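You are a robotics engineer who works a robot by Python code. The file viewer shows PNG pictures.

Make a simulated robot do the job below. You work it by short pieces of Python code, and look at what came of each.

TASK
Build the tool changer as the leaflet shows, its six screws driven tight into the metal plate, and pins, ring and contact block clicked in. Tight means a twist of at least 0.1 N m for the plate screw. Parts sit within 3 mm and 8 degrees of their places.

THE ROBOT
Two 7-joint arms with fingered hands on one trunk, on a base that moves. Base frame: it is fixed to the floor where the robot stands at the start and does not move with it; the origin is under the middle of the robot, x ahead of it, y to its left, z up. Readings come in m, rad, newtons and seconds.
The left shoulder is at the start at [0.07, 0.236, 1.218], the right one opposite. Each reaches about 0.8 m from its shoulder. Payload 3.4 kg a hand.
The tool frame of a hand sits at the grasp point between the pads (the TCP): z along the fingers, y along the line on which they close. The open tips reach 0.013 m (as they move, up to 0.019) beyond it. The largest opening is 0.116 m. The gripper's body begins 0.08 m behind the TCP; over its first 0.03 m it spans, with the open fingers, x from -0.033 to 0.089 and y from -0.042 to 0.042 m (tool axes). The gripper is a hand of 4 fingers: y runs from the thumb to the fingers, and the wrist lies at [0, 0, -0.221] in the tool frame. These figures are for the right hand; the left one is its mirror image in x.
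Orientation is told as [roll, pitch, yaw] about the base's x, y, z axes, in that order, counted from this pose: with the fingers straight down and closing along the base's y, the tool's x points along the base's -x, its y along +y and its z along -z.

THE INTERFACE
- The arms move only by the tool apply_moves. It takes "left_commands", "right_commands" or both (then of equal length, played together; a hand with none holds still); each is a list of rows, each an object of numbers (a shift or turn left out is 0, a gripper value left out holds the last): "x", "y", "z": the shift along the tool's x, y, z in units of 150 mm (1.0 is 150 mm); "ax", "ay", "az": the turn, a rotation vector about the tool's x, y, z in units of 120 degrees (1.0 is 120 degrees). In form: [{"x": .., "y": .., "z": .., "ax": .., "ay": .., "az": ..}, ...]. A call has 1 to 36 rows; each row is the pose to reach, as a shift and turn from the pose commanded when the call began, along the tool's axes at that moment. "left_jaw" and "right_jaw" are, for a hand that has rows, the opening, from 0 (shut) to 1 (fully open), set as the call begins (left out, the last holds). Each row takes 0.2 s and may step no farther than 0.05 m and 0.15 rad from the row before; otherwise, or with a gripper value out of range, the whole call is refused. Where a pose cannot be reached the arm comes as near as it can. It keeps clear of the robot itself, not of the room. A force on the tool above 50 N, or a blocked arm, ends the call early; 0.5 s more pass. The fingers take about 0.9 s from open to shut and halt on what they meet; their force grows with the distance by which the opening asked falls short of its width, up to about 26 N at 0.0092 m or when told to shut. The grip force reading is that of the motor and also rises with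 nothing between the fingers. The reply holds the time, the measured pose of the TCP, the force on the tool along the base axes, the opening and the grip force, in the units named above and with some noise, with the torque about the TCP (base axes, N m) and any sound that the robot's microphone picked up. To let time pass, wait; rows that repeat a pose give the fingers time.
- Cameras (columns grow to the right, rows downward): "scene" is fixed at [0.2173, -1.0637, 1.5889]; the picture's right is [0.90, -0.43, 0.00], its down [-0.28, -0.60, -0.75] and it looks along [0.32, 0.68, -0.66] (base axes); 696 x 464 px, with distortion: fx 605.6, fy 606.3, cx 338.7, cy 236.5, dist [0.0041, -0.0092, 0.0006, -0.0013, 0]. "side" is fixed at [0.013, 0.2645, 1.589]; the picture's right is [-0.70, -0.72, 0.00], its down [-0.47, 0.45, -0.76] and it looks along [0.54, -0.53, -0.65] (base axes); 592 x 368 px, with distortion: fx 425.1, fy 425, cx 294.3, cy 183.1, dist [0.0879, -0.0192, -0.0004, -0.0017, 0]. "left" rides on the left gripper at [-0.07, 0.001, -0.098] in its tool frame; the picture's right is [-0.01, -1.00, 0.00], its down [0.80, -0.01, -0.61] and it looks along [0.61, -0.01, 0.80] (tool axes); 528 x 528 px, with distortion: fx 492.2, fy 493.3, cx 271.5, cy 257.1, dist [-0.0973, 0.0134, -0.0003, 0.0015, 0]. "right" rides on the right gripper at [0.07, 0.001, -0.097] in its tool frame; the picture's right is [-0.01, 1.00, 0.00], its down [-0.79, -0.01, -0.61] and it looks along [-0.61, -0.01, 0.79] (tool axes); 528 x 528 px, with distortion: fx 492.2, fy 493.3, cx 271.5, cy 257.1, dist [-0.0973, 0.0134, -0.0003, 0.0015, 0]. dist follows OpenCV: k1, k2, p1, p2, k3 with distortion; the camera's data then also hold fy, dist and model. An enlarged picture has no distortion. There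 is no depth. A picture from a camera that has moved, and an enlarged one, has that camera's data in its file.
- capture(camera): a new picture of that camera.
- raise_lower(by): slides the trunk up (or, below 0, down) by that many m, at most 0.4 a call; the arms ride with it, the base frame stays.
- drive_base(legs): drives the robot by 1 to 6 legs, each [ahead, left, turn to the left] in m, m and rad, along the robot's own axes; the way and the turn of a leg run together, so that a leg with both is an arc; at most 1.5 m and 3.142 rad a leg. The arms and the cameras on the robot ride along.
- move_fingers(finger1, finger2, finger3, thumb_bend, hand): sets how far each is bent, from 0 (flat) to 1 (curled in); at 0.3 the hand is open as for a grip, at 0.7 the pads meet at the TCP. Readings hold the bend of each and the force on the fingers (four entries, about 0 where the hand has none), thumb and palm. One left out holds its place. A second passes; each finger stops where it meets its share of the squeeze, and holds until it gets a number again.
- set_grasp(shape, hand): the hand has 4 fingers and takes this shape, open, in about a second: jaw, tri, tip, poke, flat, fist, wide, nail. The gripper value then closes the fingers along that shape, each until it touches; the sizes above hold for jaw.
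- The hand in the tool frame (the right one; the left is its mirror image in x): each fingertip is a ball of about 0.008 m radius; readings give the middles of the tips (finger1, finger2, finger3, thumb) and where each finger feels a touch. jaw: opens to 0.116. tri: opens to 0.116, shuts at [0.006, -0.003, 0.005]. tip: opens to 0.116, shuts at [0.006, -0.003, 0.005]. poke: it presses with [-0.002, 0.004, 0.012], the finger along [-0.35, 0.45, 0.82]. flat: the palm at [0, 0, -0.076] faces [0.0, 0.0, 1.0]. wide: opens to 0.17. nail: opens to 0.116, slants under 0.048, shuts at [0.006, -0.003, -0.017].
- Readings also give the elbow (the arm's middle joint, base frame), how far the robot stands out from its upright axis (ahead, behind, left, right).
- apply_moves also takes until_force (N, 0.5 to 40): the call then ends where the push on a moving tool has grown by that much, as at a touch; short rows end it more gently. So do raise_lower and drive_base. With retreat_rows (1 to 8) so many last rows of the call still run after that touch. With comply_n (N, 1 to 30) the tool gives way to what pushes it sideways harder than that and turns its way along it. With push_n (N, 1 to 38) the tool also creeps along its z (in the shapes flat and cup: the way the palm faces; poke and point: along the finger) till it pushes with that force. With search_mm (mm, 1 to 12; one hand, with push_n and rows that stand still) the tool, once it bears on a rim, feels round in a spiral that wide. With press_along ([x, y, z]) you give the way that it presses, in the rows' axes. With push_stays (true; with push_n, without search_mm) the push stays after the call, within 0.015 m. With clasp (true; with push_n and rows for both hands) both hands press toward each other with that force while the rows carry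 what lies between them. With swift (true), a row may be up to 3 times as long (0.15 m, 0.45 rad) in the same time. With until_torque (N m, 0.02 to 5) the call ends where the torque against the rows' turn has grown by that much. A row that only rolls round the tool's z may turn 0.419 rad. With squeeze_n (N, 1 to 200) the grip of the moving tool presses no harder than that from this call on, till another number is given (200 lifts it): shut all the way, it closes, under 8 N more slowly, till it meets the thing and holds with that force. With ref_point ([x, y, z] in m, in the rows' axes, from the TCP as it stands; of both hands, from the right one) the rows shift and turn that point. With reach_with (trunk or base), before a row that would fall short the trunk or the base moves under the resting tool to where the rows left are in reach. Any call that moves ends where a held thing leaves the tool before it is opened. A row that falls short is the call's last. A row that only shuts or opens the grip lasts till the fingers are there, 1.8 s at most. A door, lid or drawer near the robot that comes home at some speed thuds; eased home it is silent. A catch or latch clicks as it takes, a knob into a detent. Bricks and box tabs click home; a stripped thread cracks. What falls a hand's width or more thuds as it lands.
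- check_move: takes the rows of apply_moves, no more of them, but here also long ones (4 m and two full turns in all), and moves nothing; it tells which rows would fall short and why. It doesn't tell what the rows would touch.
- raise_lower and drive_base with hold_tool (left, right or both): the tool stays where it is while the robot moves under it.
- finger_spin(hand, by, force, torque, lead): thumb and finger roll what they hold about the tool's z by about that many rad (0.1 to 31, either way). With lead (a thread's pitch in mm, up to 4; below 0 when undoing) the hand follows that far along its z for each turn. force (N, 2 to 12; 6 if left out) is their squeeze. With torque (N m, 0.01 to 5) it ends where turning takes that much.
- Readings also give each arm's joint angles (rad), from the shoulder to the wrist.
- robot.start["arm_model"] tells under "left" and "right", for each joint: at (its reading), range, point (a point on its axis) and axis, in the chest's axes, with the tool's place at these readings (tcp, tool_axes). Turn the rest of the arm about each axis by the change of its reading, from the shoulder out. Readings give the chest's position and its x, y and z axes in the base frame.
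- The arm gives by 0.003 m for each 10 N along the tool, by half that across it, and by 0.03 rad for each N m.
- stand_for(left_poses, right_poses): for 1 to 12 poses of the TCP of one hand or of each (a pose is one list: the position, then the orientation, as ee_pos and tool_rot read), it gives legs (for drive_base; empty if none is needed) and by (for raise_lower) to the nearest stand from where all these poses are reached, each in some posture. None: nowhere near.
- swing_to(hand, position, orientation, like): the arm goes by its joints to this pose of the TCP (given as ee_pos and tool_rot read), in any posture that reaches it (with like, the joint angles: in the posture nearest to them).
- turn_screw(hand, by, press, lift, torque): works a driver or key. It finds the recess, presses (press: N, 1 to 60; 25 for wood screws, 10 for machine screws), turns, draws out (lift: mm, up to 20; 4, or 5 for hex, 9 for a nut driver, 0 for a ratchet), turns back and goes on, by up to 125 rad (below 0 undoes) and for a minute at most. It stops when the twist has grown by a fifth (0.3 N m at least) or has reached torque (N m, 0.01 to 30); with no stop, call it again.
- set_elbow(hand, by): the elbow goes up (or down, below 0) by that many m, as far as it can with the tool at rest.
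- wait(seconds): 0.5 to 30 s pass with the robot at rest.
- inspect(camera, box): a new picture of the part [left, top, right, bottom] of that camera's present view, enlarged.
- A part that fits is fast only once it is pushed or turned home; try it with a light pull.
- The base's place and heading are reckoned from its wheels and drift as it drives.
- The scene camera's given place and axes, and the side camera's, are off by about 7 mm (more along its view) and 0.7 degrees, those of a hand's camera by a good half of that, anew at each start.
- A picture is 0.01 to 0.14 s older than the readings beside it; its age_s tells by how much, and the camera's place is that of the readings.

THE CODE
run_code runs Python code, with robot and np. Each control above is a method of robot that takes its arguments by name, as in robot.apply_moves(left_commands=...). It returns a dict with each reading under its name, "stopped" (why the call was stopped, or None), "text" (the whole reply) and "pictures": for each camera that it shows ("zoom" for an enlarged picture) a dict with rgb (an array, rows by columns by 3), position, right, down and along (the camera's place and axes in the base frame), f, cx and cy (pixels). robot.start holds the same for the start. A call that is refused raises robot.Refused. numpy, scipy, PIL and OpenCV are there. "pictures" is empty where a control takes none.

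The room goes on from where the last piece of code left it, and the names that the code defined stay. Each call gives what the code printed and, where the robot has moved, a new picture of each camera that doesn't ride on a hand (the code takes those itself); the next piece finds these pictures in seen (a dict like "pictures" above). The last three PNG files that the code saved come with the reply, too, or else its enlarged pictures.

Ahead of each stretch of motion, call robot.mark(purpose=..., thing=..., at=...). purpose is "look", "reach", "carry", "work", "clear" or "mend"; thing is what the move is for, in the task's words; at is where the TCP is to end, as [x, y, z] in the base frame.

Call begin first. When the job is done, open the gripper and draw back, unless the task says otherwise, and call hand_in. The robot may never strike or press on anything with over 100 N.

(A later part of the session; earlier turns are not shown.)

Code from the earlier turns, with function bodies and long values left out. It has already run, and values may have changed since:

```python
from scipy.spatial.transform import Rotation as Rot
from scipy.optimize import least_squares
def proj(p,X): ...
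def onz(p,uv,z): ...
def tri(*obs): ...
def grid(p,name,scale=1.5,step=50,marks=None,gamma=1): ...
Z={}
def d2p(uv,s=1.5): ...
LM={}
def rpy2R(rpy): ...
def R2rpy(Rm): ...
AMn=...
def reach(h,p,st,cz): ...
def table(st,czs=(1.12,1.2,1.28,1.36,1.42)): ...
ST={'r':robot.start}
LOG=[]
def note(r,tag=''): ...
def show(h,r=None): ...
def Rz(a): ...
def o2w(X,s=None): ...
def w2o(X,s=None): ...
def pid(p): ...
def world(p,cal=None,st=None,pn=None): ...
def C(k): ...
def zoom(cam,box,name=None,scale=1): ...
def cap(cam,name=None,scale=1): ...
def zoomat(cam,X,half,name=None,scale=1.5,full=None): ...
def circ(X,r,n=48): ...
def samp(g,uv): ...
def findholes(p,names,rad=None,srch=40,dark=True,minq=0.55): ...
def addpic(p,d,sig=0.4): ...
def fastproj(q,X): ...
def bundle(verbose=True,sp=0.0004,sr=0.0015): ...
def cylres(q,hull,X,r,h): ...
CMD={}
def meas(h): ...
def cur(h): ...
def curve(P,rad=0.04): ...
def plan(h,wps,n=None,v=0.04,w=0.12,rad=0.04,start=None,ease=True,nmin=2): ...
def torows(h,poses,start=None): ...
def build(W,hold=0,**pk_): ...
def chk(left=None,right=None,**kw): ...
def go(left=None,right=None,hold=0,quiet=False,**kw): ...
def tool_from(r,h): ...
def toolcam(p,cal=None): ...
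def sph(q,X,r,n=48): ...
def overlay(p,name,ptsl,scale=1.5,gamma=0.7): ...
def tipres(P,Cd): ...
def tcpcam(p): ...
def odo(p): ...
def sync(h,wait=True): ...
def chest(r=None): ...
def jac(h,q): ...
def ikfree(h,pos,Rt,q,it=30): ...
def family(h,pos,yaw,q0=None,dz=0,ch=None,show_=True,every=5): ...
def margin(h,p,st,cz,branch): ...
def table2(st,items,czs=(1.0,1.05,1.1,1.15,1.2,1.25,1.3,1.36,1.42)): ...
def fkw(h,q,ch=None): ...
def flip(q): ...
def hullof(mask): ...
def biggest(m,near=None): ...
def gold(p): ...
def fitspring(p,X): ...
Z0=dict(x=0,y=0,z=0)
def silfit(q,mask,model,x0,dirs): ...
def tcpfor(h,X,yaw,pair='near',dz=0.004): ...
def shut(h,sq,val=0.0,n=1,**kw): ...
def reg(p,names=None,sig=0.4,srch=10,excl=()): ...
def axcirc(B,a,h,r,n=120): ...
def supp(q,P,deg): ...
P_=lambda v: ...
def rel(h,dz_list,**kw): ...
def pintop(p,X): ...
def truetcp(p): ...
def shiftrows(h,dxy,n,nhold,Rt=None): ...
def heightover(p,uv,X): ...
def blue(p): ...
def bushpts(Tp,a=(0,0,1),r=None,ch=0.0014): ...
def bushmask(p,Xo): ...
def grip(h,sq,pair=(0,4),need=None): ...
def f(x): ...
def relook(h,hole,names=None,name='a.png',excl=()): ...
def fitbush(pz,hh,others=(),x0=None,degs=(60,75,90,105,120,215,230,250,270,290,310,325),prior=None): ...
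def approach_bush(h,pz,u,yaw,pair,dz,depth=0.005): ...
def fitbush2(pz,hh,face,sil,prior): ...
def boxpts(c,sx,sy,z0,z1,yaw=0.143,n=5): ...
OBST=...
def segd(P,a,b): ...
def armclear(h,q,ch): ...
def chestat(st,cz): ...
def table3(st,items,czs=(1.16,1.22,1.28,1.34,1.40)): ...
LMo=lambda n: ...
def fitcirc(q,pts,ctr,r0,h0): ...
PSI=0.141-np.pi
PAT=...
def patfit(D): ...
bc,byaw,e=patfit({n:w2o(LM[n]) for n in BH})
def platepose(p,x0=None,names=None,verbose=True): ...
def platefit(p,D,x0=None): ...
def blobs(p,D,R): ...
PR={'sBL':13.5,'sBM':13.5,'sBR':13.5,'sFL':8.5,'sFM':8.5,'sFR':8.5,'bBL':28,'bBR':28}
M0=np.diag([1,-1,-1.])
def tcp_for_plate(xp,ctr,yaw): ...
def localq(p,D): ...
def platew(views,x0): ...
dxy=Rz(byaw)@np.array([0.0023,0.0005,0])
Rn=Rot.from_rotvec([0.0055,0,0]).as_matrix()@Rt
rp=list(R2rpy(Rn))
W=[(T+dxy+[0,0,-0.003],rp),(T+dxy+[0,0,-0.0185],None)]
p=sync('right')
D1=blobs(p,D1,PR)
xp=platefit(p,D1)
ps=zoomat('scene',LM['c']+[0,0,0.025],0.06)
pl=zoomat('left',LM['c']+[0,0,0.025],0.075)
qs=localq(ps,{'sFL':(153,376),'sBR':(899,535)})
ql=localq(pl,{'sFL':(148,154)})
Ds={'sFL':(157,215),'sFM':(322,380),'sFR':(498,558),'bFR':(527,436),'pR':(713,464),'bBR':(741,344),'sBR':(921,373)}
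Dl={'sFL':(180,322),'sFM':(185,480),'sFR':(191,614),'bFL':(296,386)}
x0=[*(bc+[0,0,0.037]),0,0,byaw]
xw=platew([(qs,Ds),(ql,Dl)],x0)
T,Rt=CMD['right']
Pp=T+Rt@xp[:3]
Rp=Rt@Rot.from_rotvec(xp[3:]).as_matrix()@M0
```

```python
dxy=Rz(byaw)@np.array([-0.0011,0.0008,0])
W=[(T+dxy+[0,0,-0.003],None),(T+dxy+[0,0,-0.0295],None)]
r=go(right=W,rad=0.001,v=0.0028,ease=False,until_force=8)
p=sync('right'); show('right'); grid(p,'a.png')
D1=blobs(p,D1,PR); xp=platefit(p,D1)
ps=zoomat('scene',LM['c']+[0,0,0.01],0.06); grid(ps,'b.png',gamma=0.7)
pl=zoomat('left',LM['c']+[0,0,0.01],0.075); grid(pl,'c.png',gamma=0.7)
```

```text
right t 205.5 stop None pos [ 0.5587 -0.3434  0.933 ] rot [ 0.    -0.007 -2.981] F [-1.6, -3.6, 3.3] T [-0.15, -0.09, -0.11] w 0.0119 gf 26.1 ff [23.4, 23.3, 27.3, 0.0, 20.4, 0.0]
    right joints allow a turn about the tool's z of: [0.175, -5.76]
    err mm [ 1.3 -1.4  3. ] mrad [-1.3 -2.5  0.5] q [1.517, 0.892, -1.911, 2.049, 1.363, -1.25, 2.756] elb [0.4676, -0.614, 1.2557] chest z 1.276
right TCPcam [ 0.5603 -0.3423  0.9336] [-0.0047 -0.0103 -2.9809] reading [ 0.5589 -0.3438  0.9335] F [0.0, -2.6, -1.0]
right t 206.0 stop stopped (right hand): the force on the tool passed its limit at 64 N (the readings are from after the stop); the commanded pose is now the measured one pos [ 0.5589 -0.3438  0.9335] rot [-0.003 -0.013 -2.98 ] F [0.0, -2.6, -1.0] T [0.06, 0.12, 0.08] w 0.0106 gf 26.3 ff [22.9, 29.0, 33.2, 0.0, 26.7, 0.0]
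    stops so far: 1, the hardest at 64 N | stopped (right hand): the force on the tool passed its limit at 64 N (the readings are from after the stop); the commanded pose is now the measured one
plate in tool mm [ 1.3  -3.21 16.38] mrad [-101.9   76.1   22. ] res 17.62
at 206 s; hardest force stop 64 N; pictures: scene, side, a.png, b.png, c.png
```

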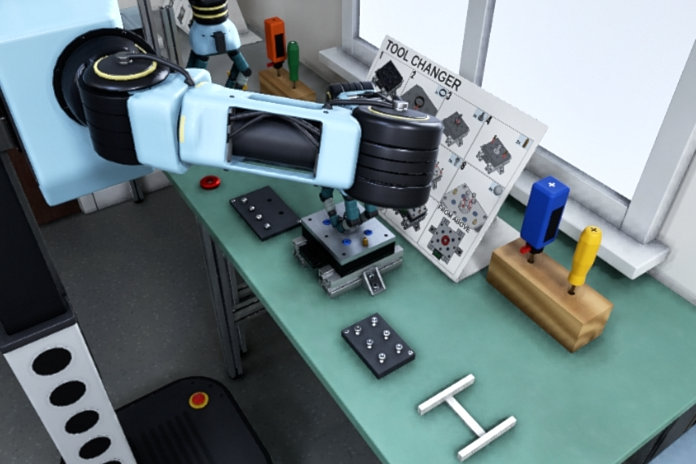

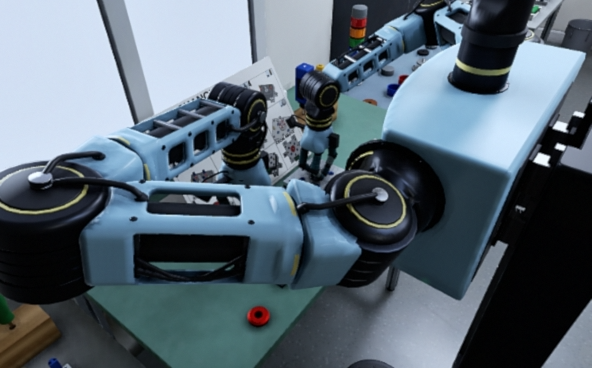

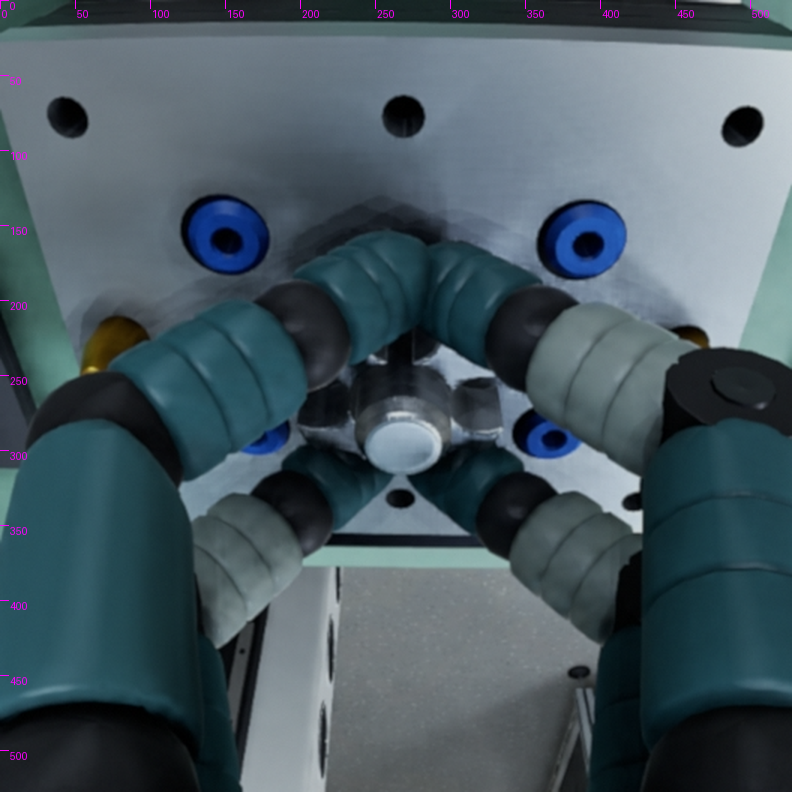

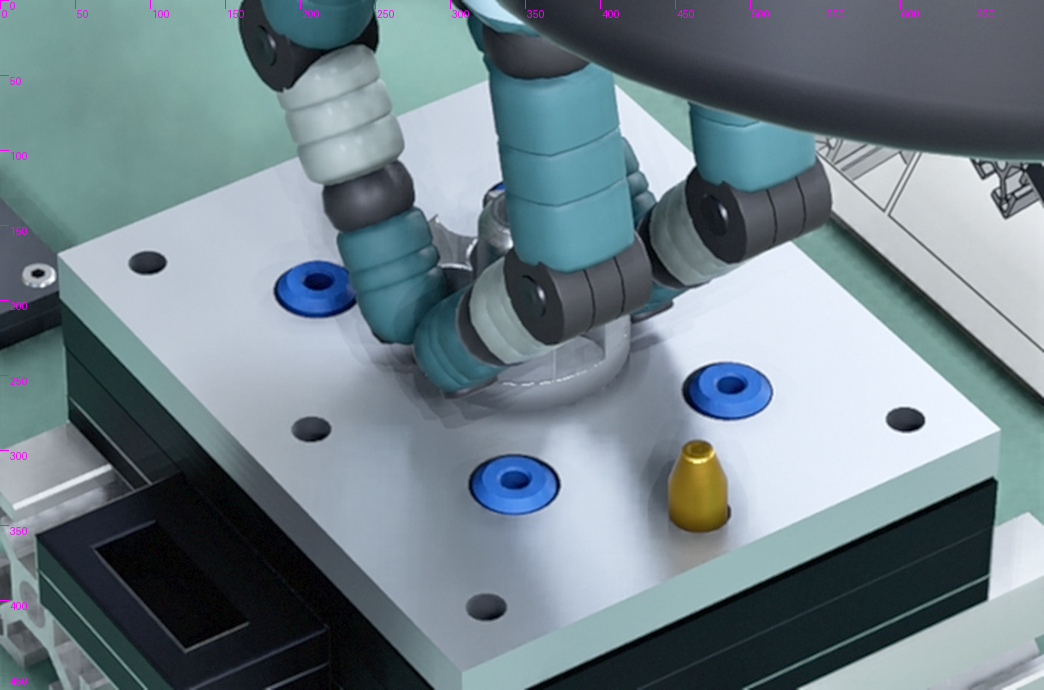

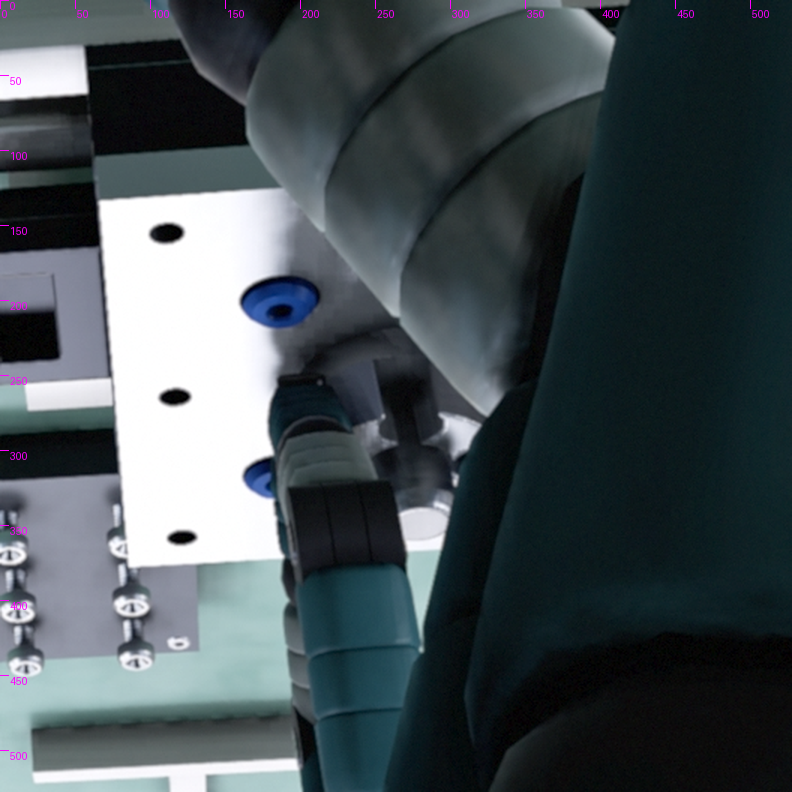

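```python
T,Rt=CMD['right']
robot.mark(purpose='clear',thing='metal plate',at=[float(T[0]),float(T[1]),0.99])
r=note(robot.apply_moves(right_commands=[Z0,Z0,Z0]+[dict(z=-d/0.15) for d in (0.005,0.02,0.042,0.058)],right_jaw=0.38)); CMD['right']=None; show('right'); print(r['right_fingertips'])
p=sync('right'); Z['r_28']=p
top=lambda n,h=0.010:o2w(bc+Rz(byaw)@np.array([*PAT[n],0])/1000+[0,0,h])
grid(p,'a.png',marks=proj(C(p),[top(n) for n in PAT]+[LM[n] for n in ['rodTop','pinRtop','pinLtop']]))
ps=zoomat('scene',LM['c']+[0,0,0.005],0.07); grid(ps,'b.png',gamma=0.7,marks=proj(C(ps),[top(n) for n in PAT]+[LM[n] for n in ['rodTop','pinRtop','pinLtop']]))
pl=zoomat('left',LM['c']+[0,0,0.01],0.075); grid(pl,'c.png',gamma=0.7,marks=proj(C(pl),[top(n) for n in PAT]))
```

```text
right t 208.6 stop None pos [ 0.5582 -0.344   0.9907] rot [ 0.    -0.005 -2.982] F [0.3, 0.1, -0.4] T [0.0, -0.02, 0.02] w 0.0437 gf 0.1 ff [0.0, 0.0, 0.0, 0.0, 0.2, 0.0]
    right joints allow a turn about the tool's z of: [0.175, -5.76] | stops so far: 1, the hardest at 64 N
[[0.019, 0.0298, 0.0052], [-0.019, 0.03, 0.004], [-0.02, -0.0306, 0.0052], [0.0186, -0.0312, 0.0048]]
right TCPcam [ 0.558  -0.343   0.9913] [-0.001  -0.0076 -2.9816] reading [ 0.5584 -0.3435  0.9904] F [-0.1, 0.0, 0.1]
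at 209 s; pictures: scene, side, a.png, b.png, c.png
```

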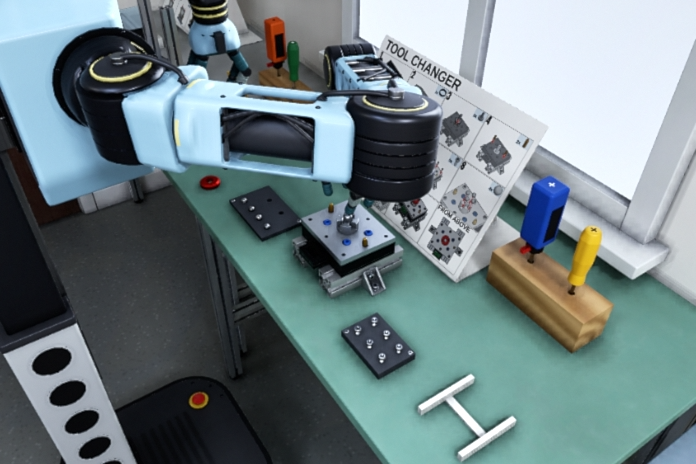

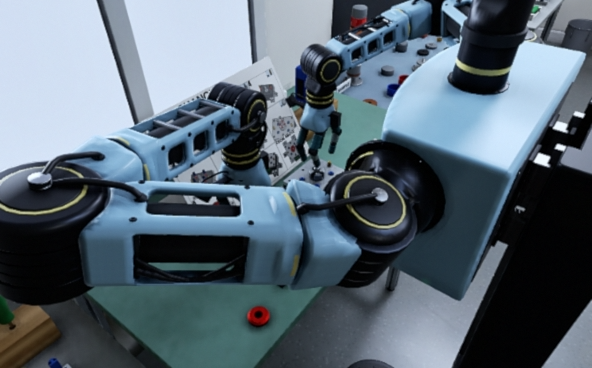

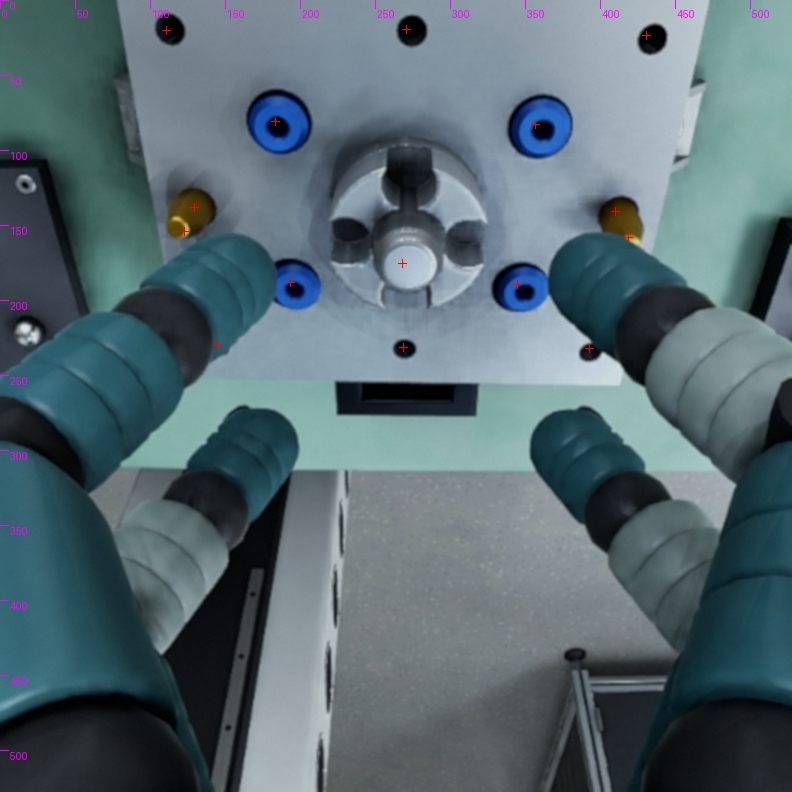

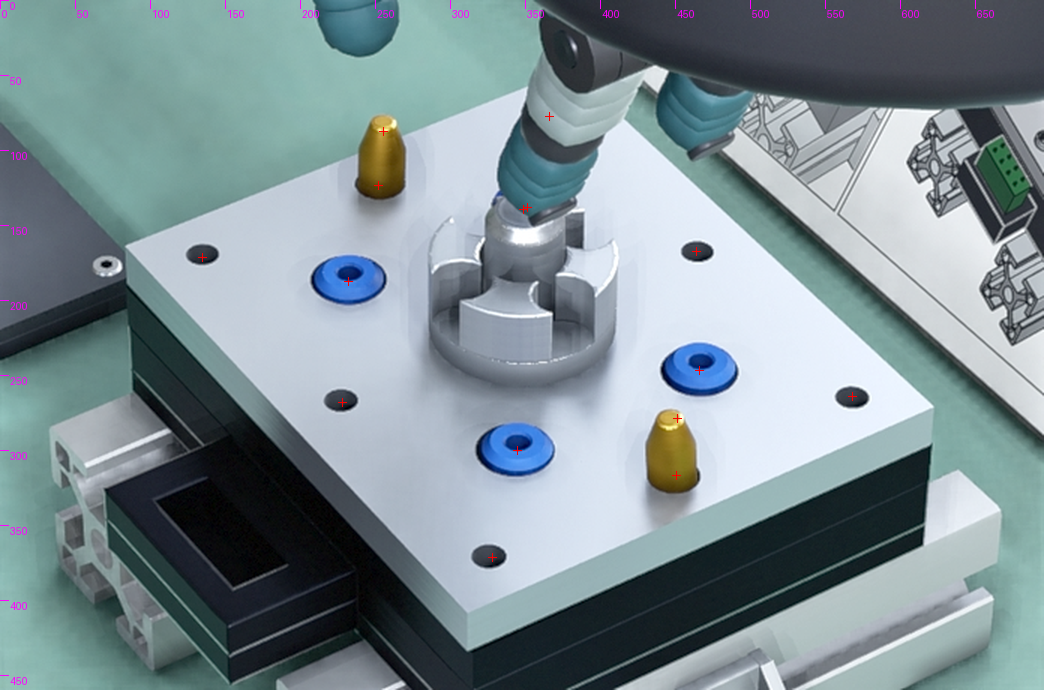

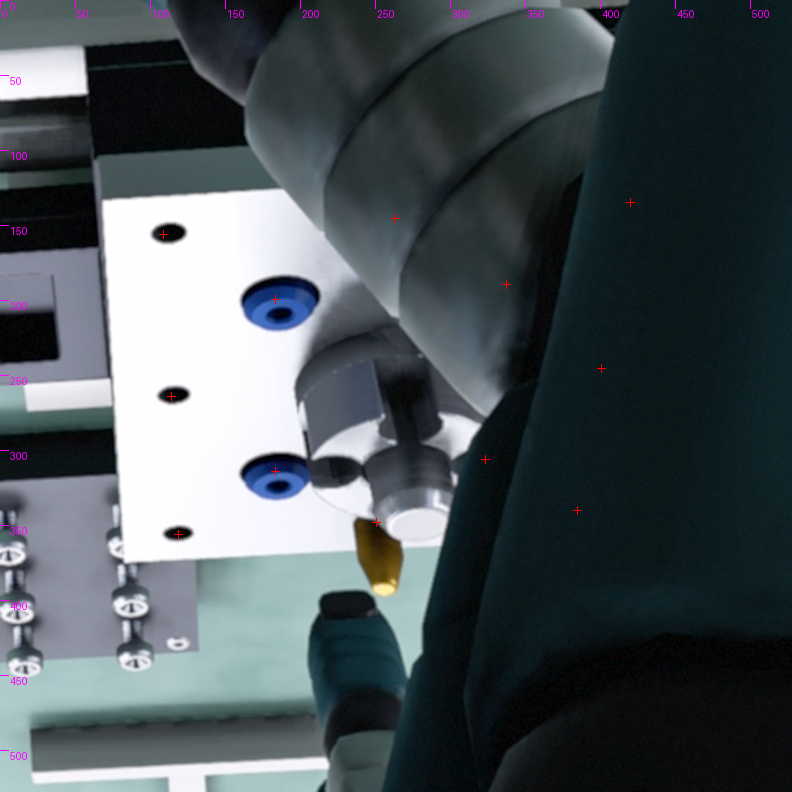

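```python
print([ (t,l.get('heard')) for t,l in LOG[-8:]])
for n,us,ur,ul in [('L',(383,122),(177,229),None),('R',(669,418),None,(384,589))]:
    obs=[(odo(ps),d2p(us))]
    if ur: obs.append((odo(p),d2p(np.array(ur)-[4,1])))
    if ul: obs.append((odo(pl),d2p(np.array(ul)-[2,-1])))
    X,e=tri(*obs); print(n,Rz(byaw).T@(X-bc)*1000,e)
pe=zoomat('scene',LM['eTop']-[0,0,0.075],0.085); grid(pe,'a.png',gamma=0.7); Z['sc_e1']=pe
pe2=zoomat('side',LM['eTop']-[0,0,0.075],0.1); grid(pe2,'b.png',gamma=0.7); Z['si_e1']=pe2
grid(Z['r_tool'],'c.png',gamma=0.7)
```

```text
[('go', None), ('wait', None), ('go', None), ('wait', None), ('go', None), ('wait', None), ('', None), ('wait', None)]
L [ 1.8839 55.1428 25.4633] [0.13, 0.13]
R [ -1.7199 -53.3182  25.2192] [0.0, 0.0]
at 209 s; pictures: a.png, b.png, c.png
```

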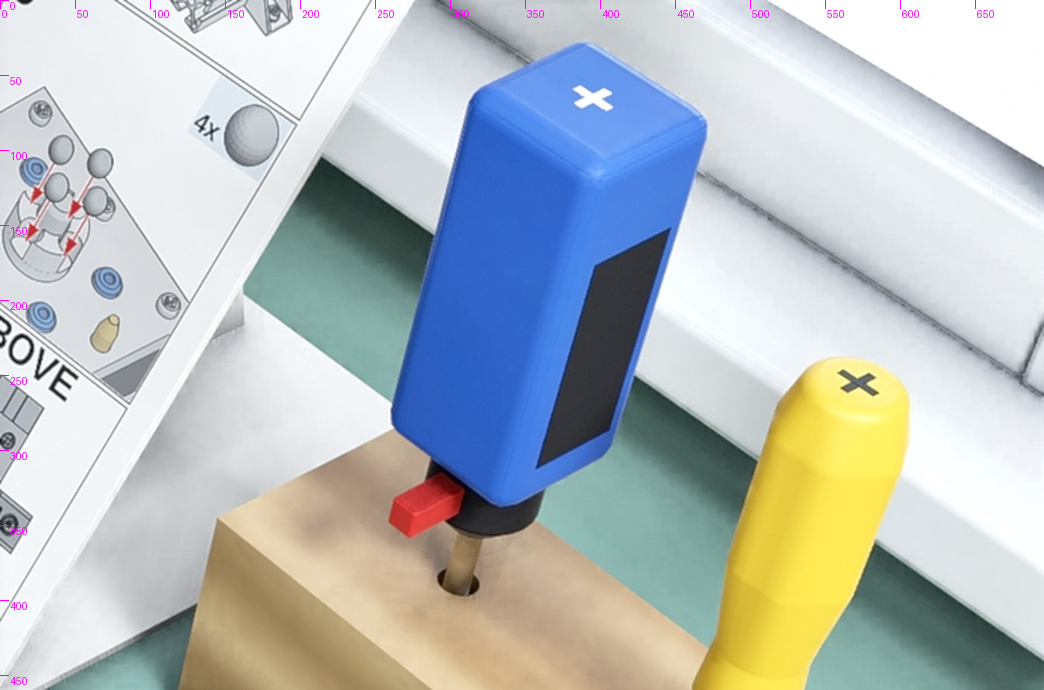

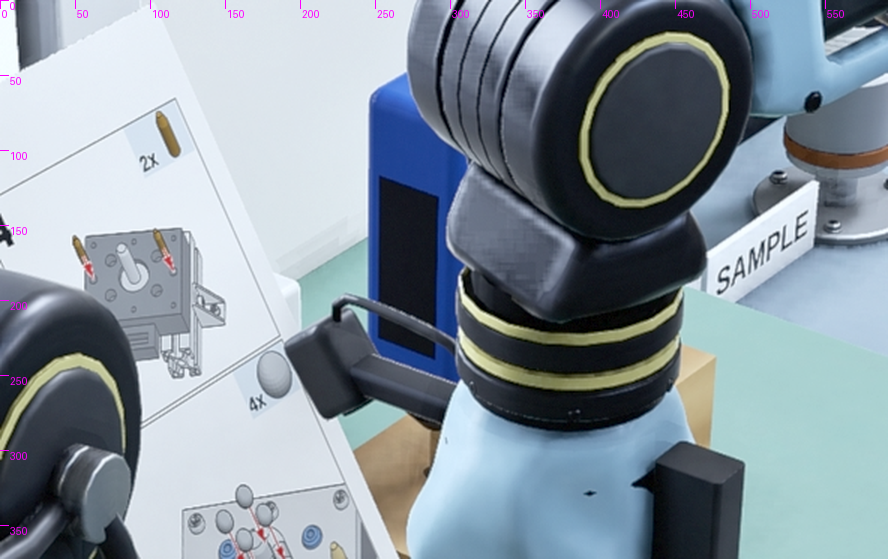

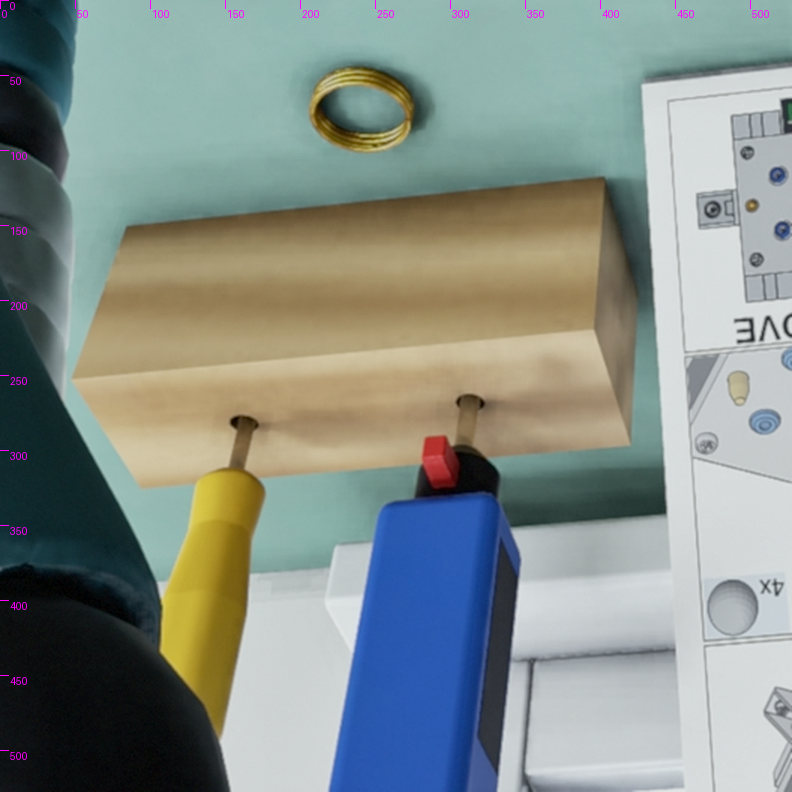

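```python
qe=odo(pe); qe2=odo(pe2); qe3=odo(Z['r_tool'])
eT=w2o(LM['eTop']); eH=w2o(LM['eHole']); print(eT,eH)
def dm(x):
    # x: top xyz, tiltx, tilty, yaw, a, b, L, padw, pad0, pad1, r
    Rm=Rot.from_rotvec([x[3],x[4],0]).as_matrix()@Rz(x[5]); return Rm,x[:3]
def rbox(x,zs):
    Rm,o=dm(x); t=np.linspace(0,2*np.pi,72,endpoint=False); r=x[12]
    P=np.c_[np.sign(np.cos(t+1e-3))*(x[6]/2-r)+r*np.cos(t),np.sign(np.sin(t+1e-3))*(x[7]/2-r)+r*np.sin(t)]
    return [np.c_[P,np.full(72,-z)]@Rm.T+o for z in zs]
def lined(q,x,a,b,side):
    a=d2p(a);b=d2p(b); n=np.array([b[1]-a[1],a[0]-b[0]]); n/=np.linalg.norm(n); n*=np.sign(n[0])*side
    return [((proj(q,P)-a)@n).max() for P in rbox(x,[0.01,x[8]-0.01])]
def f(x):
    Rm,o=dm(x); out=[]
    out+=list(proj(qe,o)[0]-d2p((592,97)))
    pad=lambda sy:[o+Rm@np.array([sx*x[9]/2,sy*(x[7]/2+0.0003),-z]) for sx,z in[(-1,x[10]),(1,x[10]),(1,x[11]),(-1,x[11])]]
    out+=list((proj(qe,pad(-1))-np.array([d2p(u) for u in[(594,267),(670,228),(611,430),(536,468)]])).ravel())
    out+=list((proj(qe2,pad(1))-np.array([d2p(u) for u in[(438,196),(379,177),(379,340),(436,357)]])).ravel())
    out+=lined(qe,x,(467,115),(393,400),-1)+lined(qe,x,(703,145),(616,435),1)+lined(qe2,x,(368,110),(368,330),-1)
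    out+=lined(qe3,x,(375,520),(330,790),-1)
    out+=[(proj(qe,rbox(x,[x[8]-0.002])[0])[:,1].max()-P_(506))]
    out+=list((o-eT)/0.001)+[(x[12]-0.004)/0.001]
    return np.array(out)
s=least_squares(f,[*eT,0,0,0.14,0.04,0.036,0.12,0.024,0.035,0.1,0.004],x_scale=1e-3); xe=s.x; print(np.round(xe,4),np.round(s.fun,1))
Rm,o=dm(xe); print('axis at hole',o+Rm[:,2]*(eH[2]-o[2])/Rm[2,2]-eH)
overlay(pe,'a.png',[proj(qe,P) for P in rbox(xe,[0.002,0.03,xe[8]])])
for n,u in [('bar end top',(400,505)),('nose low',(490,536))]:
    s=least_squares(lambda y:proj(qe,o+Rm@np.array([y[0],0,-y[1]]))[0]-d2p(u),[-0.02,0.13],x_scale=1e-3); print(n,s.x)
```

```text
[ 0.7971 -0.538   1.0661] [ 0.7988 -0.5379  0.91  ]
[ 0.7977 -0.5375  1.0661 -0.0063 -0.0036  0.1431  0.0398  0.0414  0.1067  0.026   0.0307  0.0941  0.0042] [ 0.5  0.1  0.3 -0.7 -0.  -0.  -1.2 -0.1  0.2  0.3 -0.   1.1 -0.4 -0.2 -0.2 -1.9  0.1  1.3  0.8 -0.8  0.2 -0.3 -0.  -0.5  0.9 -0.2 -0.   0.6  0.4 -0.1  0.2]
axis at hole [-0.0005 -0.0007  0.    ]
bar end top [-0.0334  0.1117]
nose low [0.008  0.1432]
at 209 s; pictures: a.png
```

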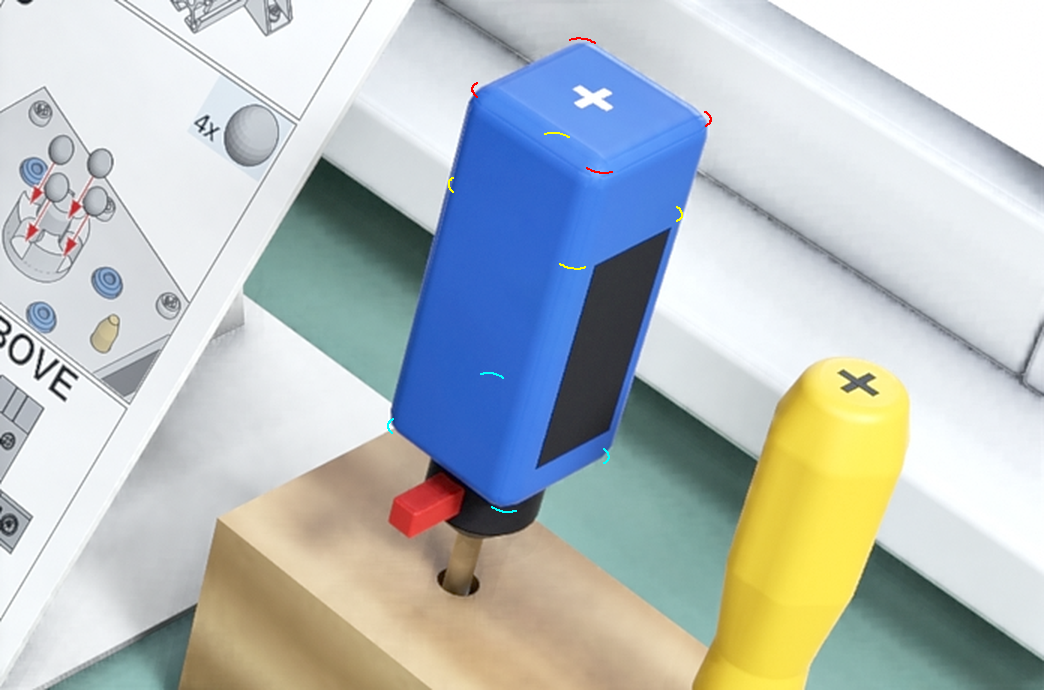

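```python
st=(0.1437,-0.2299,0.151)
hp=lambda n,z:[*w2o(LM[n])[:2],z]
items=[('right','drv',[0.7977,-0.5375,1.0]),('right','drvUp',[0.7977,-0.5375,1.10]),('right','hFL',hp('hFL',1.01)),('right','hFLup',hp('hFL',1.06)),('right','hFLup2',hp('hFL',1.12)),('right','hBR',hp('hBR',1.01))]
czs=(1.24,1.28,1.31,1.34,1.37,1.40,1.44)
table3(st,items,czs)
items2=[('right',n+str(z),hp(n,z)) for n in['sFL','sFR','sBL'] for z in(1.06,1.12)]
table3(st,items2,czs)
print(ST['r']['trunk travel'] if 'trunk travel' in ST['r'] else [k for k in ST['r'] if 'trunk' in k], ST['r']['chest position'])
print(AMn['right']['rg'])
T0,R0,P0=fkw('right',ST['r']['right_joint angles']); print(P0)
for nm,pos,yaw in[('drv',[0.7977,-0.5375,1.0],PSI),('drvup',[0.7977,-0.5375,1.10],PSI),('hFL',hp('hFL',1.01),PSI),('hFLup',hp('hFL',1.12),PSI),('sFL',hp('sFL',1.12),PSI+0.8)]:
    print(nm); family('right',pos,yaw,dz=0.05,every=6)
```

```text
stand (0.1437, -0.2299, 0.151) (1.24, 1.28, 1.31, 1.34, 1.37, 1.4, 1.44)
   drv .57 .62 .55 .62 .55 .42 --- | drvUp .41 .49 .54 .57 .62 .65 .62 | hFL .14 .14 .17 .23 .28 .34 .42 | hFLup .13 .14 .14 .16 .18 .24 .32 | hFLup2 .14 .15 .13 .14 .14 .16 .21 | hBR .33 .36 .41 .44 .49 .55 .65
stand (0.1437, -0.2299, 0.151) (1.24, 1.28, 1.31, 1.34, 1.37, 1.4, 1.44)
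   sFL1.06 .33 .33 .33 .34 .38 .41 .49 | sFL1.12 .39 .34 .33 .33 .33 .34 .37 | sFR1.06 .24 .23 .25 .27 .30 .33 .37 | sFR1.12 .31 .24 .22 .23 .25 .27 .30 | sBL1.06 .59 .65 .61 .60 .66 .64 .55 | sBL1.12 .46 .61 .59 .65 .61 .60 .66
['trunk travel left (down, up)'] [0.1467, -0.2276, 1.2754]
[[-1.1519  2.9671]
 [-0.4014  2.5656]
 [-2.5656  2.5656]
 [ 0.0349  2.5133]
 [-2.8623  2.8623]
 [-2.0071  2.0071]
 [-3.002   3.002 ]]
Traceback (most recent call last):
  File "code126", line 10, in <module>
    T0,R0,P0=fkw('right',ST['r']['right_joint angles']); print(P0)
             ~~~^^^^^^^^^^^^^^^^^^^^^^^^^^^^^^^^^^^^^^^
  File "code36", line 3, in fkw
    cp,cR=ch or chest(); T,Rt,P,A=fk(h,q,True); return cR@T+cp,cR@Rt,P@cR.T+cp
                                  ~~^^^^^^^^^^
  File "code17", line 9, in fk
    Ri=rod(a,q[i]-m['at'][i]); t=Rm@(p-Ri@p)+t; Rm=Rm@Ri
TypeError: 'numpy.ndarray' object is not callable
at 209 s; pictures: none, as the robot has not moved
```

```python
def rod(a,t):
    K=np.array([[0,-a[2],a[1]],[a[2],0,-a[0]],[-a[1],a[0],0]]); return np.eye(3)+np.sin(t)*K+(1-np.cos(t))*K@K
T0,R0,P0=fkw('right',ST['r']['right_joint angles']); print(T0,ST['r']['right_ee_pos']); print(P0)
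print(ST['r']['trunk travel left (down, up)'])
for nm,pos,yaw in[('drv',[0.7977,-0.5375,1.0],PSI),('drvup',[0.7977,-0.5375,1.10],PSI),('hFL',hp('hFL',1.01),PSI),('hFLup',hp('hFL',1.12),PSI),('sFL',hp('sFL',1.12),PSI+0.8)]:
    print(nm); _=family('right',pos,yaw,dz=0.07,every=6)
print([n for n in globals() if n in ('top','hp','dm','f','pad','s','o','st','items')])
import types
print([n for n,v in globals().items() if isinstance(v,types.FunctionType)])
```

```text
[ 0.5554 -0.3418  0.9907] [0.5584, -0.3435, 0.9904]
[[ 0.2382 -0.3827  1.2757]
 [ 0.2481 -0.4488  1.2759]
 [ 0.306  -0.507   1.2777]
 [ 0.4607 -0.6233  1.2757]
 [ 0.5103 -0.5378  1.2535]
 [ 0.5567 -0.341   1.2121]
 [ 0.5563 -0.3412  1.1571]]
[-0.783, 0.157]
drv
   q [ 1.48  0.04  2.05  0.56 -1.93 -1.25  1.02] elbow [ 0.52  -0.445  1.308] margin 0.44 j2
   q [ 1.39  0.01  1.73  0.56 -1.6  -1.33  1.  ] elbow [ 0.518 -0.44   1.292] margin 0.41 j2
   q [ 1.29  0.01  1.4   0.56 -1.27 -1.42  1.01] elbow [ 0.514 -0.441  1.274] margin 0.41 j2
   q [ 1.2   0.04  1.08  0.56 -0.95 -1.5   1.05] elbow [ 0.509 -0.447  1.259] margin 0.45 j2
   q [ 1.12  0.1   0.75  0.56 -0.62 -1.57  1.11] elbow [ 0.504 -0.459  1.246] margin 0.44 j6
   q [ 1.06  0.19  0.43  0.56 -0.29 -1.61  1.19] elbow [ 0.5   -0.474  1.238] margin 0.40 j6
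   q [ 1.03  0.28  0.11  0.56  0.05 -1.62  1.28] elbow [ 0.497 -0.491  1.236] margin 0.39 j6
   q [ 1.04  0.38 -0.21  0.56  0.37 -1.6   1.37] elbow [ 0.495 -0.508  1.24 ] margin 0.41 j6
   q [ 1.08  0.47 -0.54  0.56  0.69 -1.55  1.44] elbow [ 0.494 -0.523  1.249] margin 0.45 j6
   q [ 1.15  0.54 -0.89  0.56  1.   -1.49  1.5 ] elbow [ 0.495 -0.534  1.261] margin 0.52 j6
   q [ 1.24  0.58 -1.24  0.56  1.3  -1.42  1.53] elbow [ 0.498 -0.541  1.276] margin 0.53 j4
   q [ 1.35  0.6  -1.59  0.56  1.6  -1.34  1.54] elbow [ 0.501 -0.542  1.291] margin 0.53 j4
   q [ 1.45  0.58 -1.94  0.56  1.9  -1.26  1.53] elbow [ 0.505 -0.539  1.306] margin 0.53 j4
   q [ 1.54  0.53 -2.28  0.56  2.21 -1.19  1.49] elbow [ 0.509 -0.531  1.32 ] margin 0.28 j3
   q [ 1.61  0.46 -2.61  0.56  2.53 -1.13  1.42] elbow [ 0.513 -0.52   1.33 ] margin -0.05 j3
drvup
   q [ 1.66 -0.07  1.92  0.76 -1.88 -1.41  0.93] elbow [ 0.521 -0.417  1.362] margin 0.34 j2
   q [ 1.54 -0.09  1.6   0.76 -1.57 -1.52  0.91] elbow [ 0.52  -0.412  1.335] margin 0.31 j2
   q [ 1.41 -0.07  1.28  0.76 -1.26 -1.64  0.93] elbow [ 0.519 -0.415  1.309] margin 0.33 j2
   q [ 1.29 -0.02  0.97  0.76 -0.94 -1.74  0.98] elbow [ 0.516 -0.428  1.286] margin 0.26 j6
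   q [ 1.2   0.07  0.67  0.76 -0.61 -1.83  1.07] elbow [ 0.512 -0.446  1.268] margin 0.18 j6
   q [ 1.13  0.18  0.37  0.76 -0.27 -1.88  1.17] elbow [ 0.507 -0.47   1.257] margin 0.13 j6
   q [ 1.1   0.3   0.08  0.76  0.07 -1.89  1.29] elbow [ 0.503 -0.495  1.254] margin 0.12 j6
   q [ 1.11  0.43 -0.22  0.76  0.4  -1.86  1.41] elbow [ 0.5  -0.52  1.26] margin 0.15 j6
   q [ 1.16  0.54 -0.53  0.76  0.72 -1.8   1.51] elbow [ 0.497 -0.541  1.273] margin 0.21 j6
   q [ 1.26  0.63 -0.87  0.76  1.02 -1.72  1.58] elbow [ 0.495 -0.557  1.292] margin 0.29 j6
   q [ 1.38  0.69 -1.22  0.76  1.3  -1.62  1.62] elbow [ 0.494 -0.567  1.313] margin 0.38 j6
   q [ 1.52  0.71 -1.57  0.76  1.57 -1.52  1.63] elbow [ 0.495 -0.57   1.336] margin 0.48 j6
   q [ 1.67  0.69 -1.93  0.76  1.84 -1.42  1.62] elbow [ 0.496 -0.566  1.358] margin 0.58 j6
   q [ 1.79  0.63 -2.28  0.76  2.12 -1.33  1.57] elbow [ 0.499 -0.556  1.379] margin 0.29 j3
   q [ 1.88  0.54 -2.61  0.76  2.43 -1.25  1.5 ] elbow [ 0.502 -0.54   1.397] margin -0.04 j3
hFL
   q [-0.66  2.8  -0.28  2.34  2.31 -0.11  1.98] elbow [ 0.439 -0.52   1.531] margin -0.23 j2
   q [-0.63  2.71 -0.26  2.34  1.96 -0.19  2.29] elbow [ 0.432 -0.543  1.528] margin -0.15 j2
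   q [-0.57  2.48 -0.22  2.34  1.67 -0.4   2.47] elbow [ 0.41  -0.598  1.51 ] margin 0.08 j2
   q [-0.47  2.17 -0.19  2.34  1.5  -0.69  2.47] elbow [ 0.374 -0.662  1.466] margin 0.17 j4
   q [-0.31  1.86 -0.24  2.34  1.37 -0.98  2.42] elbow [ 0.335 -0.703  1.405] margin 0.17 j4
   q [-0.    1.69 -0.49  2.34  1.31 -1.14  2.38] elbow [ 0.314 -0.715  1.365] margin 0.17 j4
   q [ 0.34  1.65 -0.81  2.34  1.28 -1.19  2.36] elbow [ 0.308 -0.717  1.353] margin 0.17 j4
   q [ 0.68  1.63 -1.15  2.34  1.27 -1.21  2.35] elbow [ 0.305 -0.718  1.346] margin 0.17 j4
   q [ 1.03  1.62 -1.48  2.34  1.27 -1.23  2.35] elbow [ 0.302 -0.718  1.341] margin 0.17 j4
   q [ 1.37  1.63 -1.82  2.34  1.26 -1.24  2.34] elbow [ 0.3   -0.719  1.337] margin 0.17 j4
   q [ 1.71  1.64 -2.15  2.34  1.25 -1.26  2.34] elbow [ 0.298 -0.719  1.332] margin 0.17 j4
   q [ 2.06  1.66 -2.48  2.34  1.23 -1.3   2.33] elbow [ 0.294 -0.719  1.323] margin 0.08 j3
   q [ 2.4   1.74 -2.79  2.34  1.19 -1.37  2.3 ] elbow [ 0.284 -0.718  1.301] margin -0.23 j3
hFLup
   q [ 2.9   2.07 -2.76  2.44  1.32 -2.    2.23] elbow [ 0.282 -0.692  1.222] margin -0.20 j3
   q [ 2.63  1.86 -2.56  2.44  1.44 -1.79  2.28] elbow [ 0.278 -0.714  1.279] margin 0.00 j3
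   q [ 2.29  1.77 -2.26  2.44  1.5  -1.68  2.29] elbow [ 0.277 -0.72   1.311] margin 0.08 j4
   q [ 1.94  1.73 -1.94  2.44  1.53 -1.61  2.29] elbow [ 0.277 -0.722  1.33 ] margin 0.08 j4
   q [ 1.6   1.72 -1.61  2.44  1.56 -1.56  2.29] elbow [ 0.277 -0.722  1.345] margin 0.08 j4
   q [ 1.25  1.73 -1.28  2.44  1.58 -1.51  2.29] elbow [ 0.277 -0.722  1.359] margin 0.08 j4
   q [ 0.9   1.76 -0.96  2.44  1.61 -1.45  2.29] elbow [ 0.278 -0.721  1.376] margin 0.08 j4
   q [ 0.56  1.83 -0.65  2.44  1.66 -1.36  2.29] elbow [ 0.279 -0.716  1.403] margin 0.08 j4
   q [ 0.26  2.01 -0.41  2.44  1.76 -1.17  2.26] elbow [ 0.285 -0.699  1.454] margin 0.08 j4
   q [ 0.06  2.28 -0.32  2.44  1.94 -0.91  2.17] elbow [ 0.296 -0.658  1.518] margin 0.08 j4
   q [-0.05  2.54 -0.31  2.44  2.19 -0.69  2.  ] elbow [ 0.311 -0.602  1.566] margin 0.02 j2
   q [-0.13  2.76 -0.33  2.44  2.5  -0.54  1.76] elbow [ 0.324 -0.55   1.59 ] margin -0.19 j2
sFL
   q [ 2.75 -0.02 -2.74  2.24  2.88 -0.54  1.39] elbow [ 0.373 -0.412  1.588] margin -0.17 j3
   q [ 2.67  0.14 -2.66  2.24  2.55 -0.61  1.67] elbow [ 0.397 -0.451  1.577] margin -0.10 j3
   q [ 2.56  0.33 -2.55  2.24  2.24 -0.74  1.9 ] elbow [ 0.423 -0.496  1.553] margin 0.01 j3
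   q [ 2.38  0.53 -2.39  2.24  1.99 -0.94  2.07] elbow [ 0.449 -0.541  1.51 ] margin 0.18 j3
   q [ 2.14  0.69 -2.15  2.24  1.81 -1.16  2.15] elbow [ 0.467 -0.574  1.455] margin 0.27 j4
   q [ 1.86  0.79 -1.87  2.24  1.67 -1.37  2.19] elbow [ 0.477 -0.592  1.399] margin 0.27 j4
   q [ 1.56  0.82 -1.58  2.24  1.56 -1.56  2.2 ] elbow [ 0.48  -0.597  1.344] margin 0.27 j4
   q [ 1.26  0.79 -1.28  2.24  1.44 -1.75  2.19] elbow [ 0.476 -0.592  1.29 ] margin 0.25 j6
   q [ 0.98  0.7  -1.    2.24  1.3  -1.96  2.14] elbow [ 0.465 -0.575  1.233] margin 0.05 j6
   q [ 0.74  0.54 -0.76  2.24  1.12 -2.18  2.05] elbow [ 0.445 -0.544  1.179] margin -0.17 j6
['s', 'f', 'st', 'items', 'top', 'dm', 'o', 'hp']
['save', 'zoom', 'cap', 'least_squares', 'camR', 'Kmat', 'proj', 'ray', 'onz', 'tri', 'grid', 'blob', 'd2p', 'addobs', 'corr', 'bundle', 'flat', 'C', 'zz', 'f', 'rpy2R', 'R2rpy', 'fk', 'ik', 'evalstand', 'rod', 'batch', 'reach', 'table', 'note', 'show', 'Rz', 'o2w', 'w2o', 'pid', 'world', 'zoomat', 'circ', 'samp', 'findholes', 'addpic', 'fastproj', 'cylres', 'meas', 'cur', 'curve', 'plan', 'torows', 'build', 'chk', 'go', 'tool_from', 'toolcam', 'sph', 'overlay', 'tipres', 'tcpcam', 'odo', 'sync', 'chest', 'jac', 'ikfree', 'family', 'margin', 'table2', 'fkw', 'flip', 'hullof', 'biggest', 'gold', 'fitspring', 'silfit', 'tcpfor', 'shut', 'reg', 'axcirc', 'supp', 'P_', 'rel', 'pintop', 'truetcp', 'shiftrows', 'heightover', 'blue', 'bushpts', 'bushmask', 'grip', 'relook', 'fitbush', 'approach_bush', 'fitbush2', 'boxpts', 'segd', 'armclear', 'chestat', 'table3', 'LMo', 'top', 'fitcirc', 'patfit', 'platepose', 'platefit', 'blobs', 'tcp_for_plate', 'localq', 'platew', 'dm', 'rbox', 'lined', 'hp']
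at 209 s; pictures: none, as the robot has not moved
```

```python
print({k:(np.round(v.min(0),3),np.round(v.max(0),3)) for k,v in OBST.items()})
psf=cap('scene'); psd=cap('side')
a=zoom('scene',[440,100,680,260]); grid(a,'a.png',gamma=1.6); b=zoom('side',[215,35,375,135]); grid(b,'b.png',gamma=1.6)
grid(Z['r_tool'],'c.png',gamma=1.3)
```

```text
{'edrv': (array([ 0.774, -0.558,  0.94 ]), array([ 0.82 , -0.514,  1.067])), 'ydrv': (array([ 0.797, -0.634,  0.93 ]), array([ 0.829, -0.602,  1.037])), 'leaf': (array([ 0.651, -0.469,  0.84 ]), array([ 0.852, -0.023,  1.104]))}
at 209 s; pictures: a.png, b.png, c.png
```

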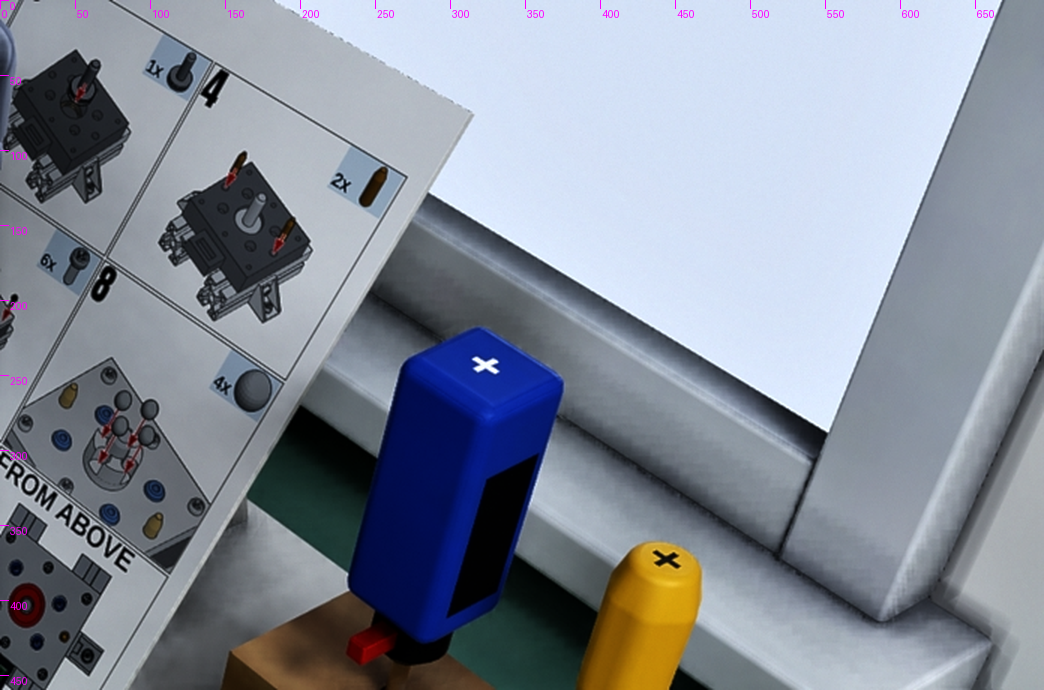

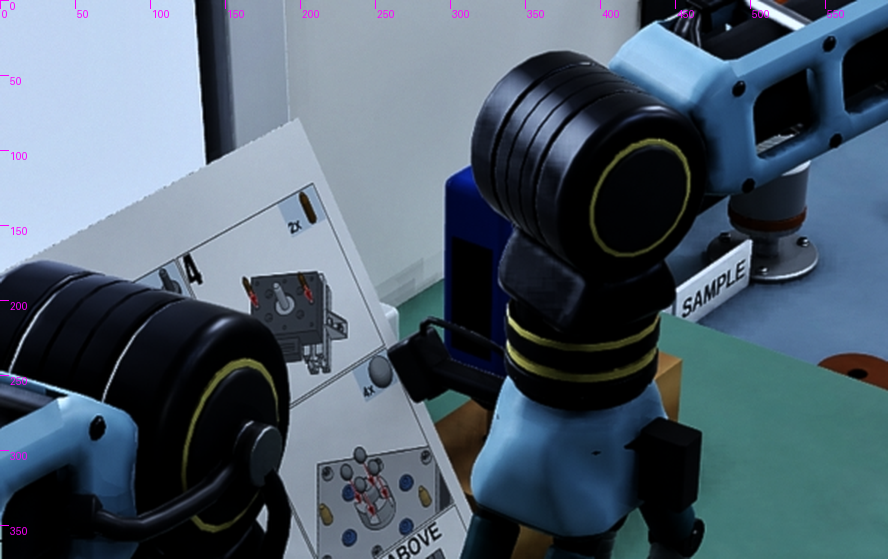

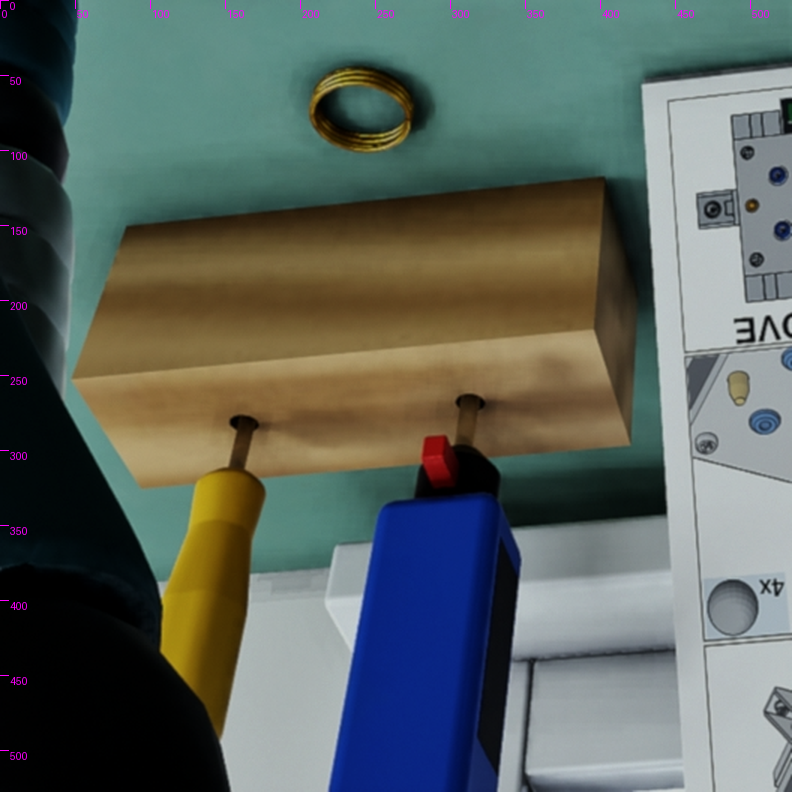

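```python
qa,qb,q3=odo(a),odo(b),odo(Z['r_tool'])
Xc,e=tri((qa,d2p((471,113))),(qb,d2p((298,119)))); print('corner',Xc,e,Rz(byaw).T@(Xc-xe[:3]))
Xb=onz(q3,d2p((642,84)),0.843); print('bottom',Xb,Rz(byaw).T@(Xb-xe[:3]))
Xw,e=tri((qa,d2p((780,555))),(q3,d2p((528,660)))); print('frame foot',Xw,e,Rz(byaw).T@(Xw-xe[:3]))
print(Rz(byaw).T@(w2o(LM['yTop'])-xe[:3]))
```

```text
corner [ 0.8514 -0.4521  1.1049] [0.24, 0.24] [0.0651 0.0771 0.0388]
bottom [ 0.7046 -0.474   0.843 ] [-0.0833  0.0759 -0.2231]
frame foot [ 1.0012 -0.5334  0.9024] [0.82, 0.82] [ 0.202  -0.0243 -0.1637]
[ 0.0039 -0.0833 -0.03  ]
at 209 s; pictures: none, as the robot has not moved
```

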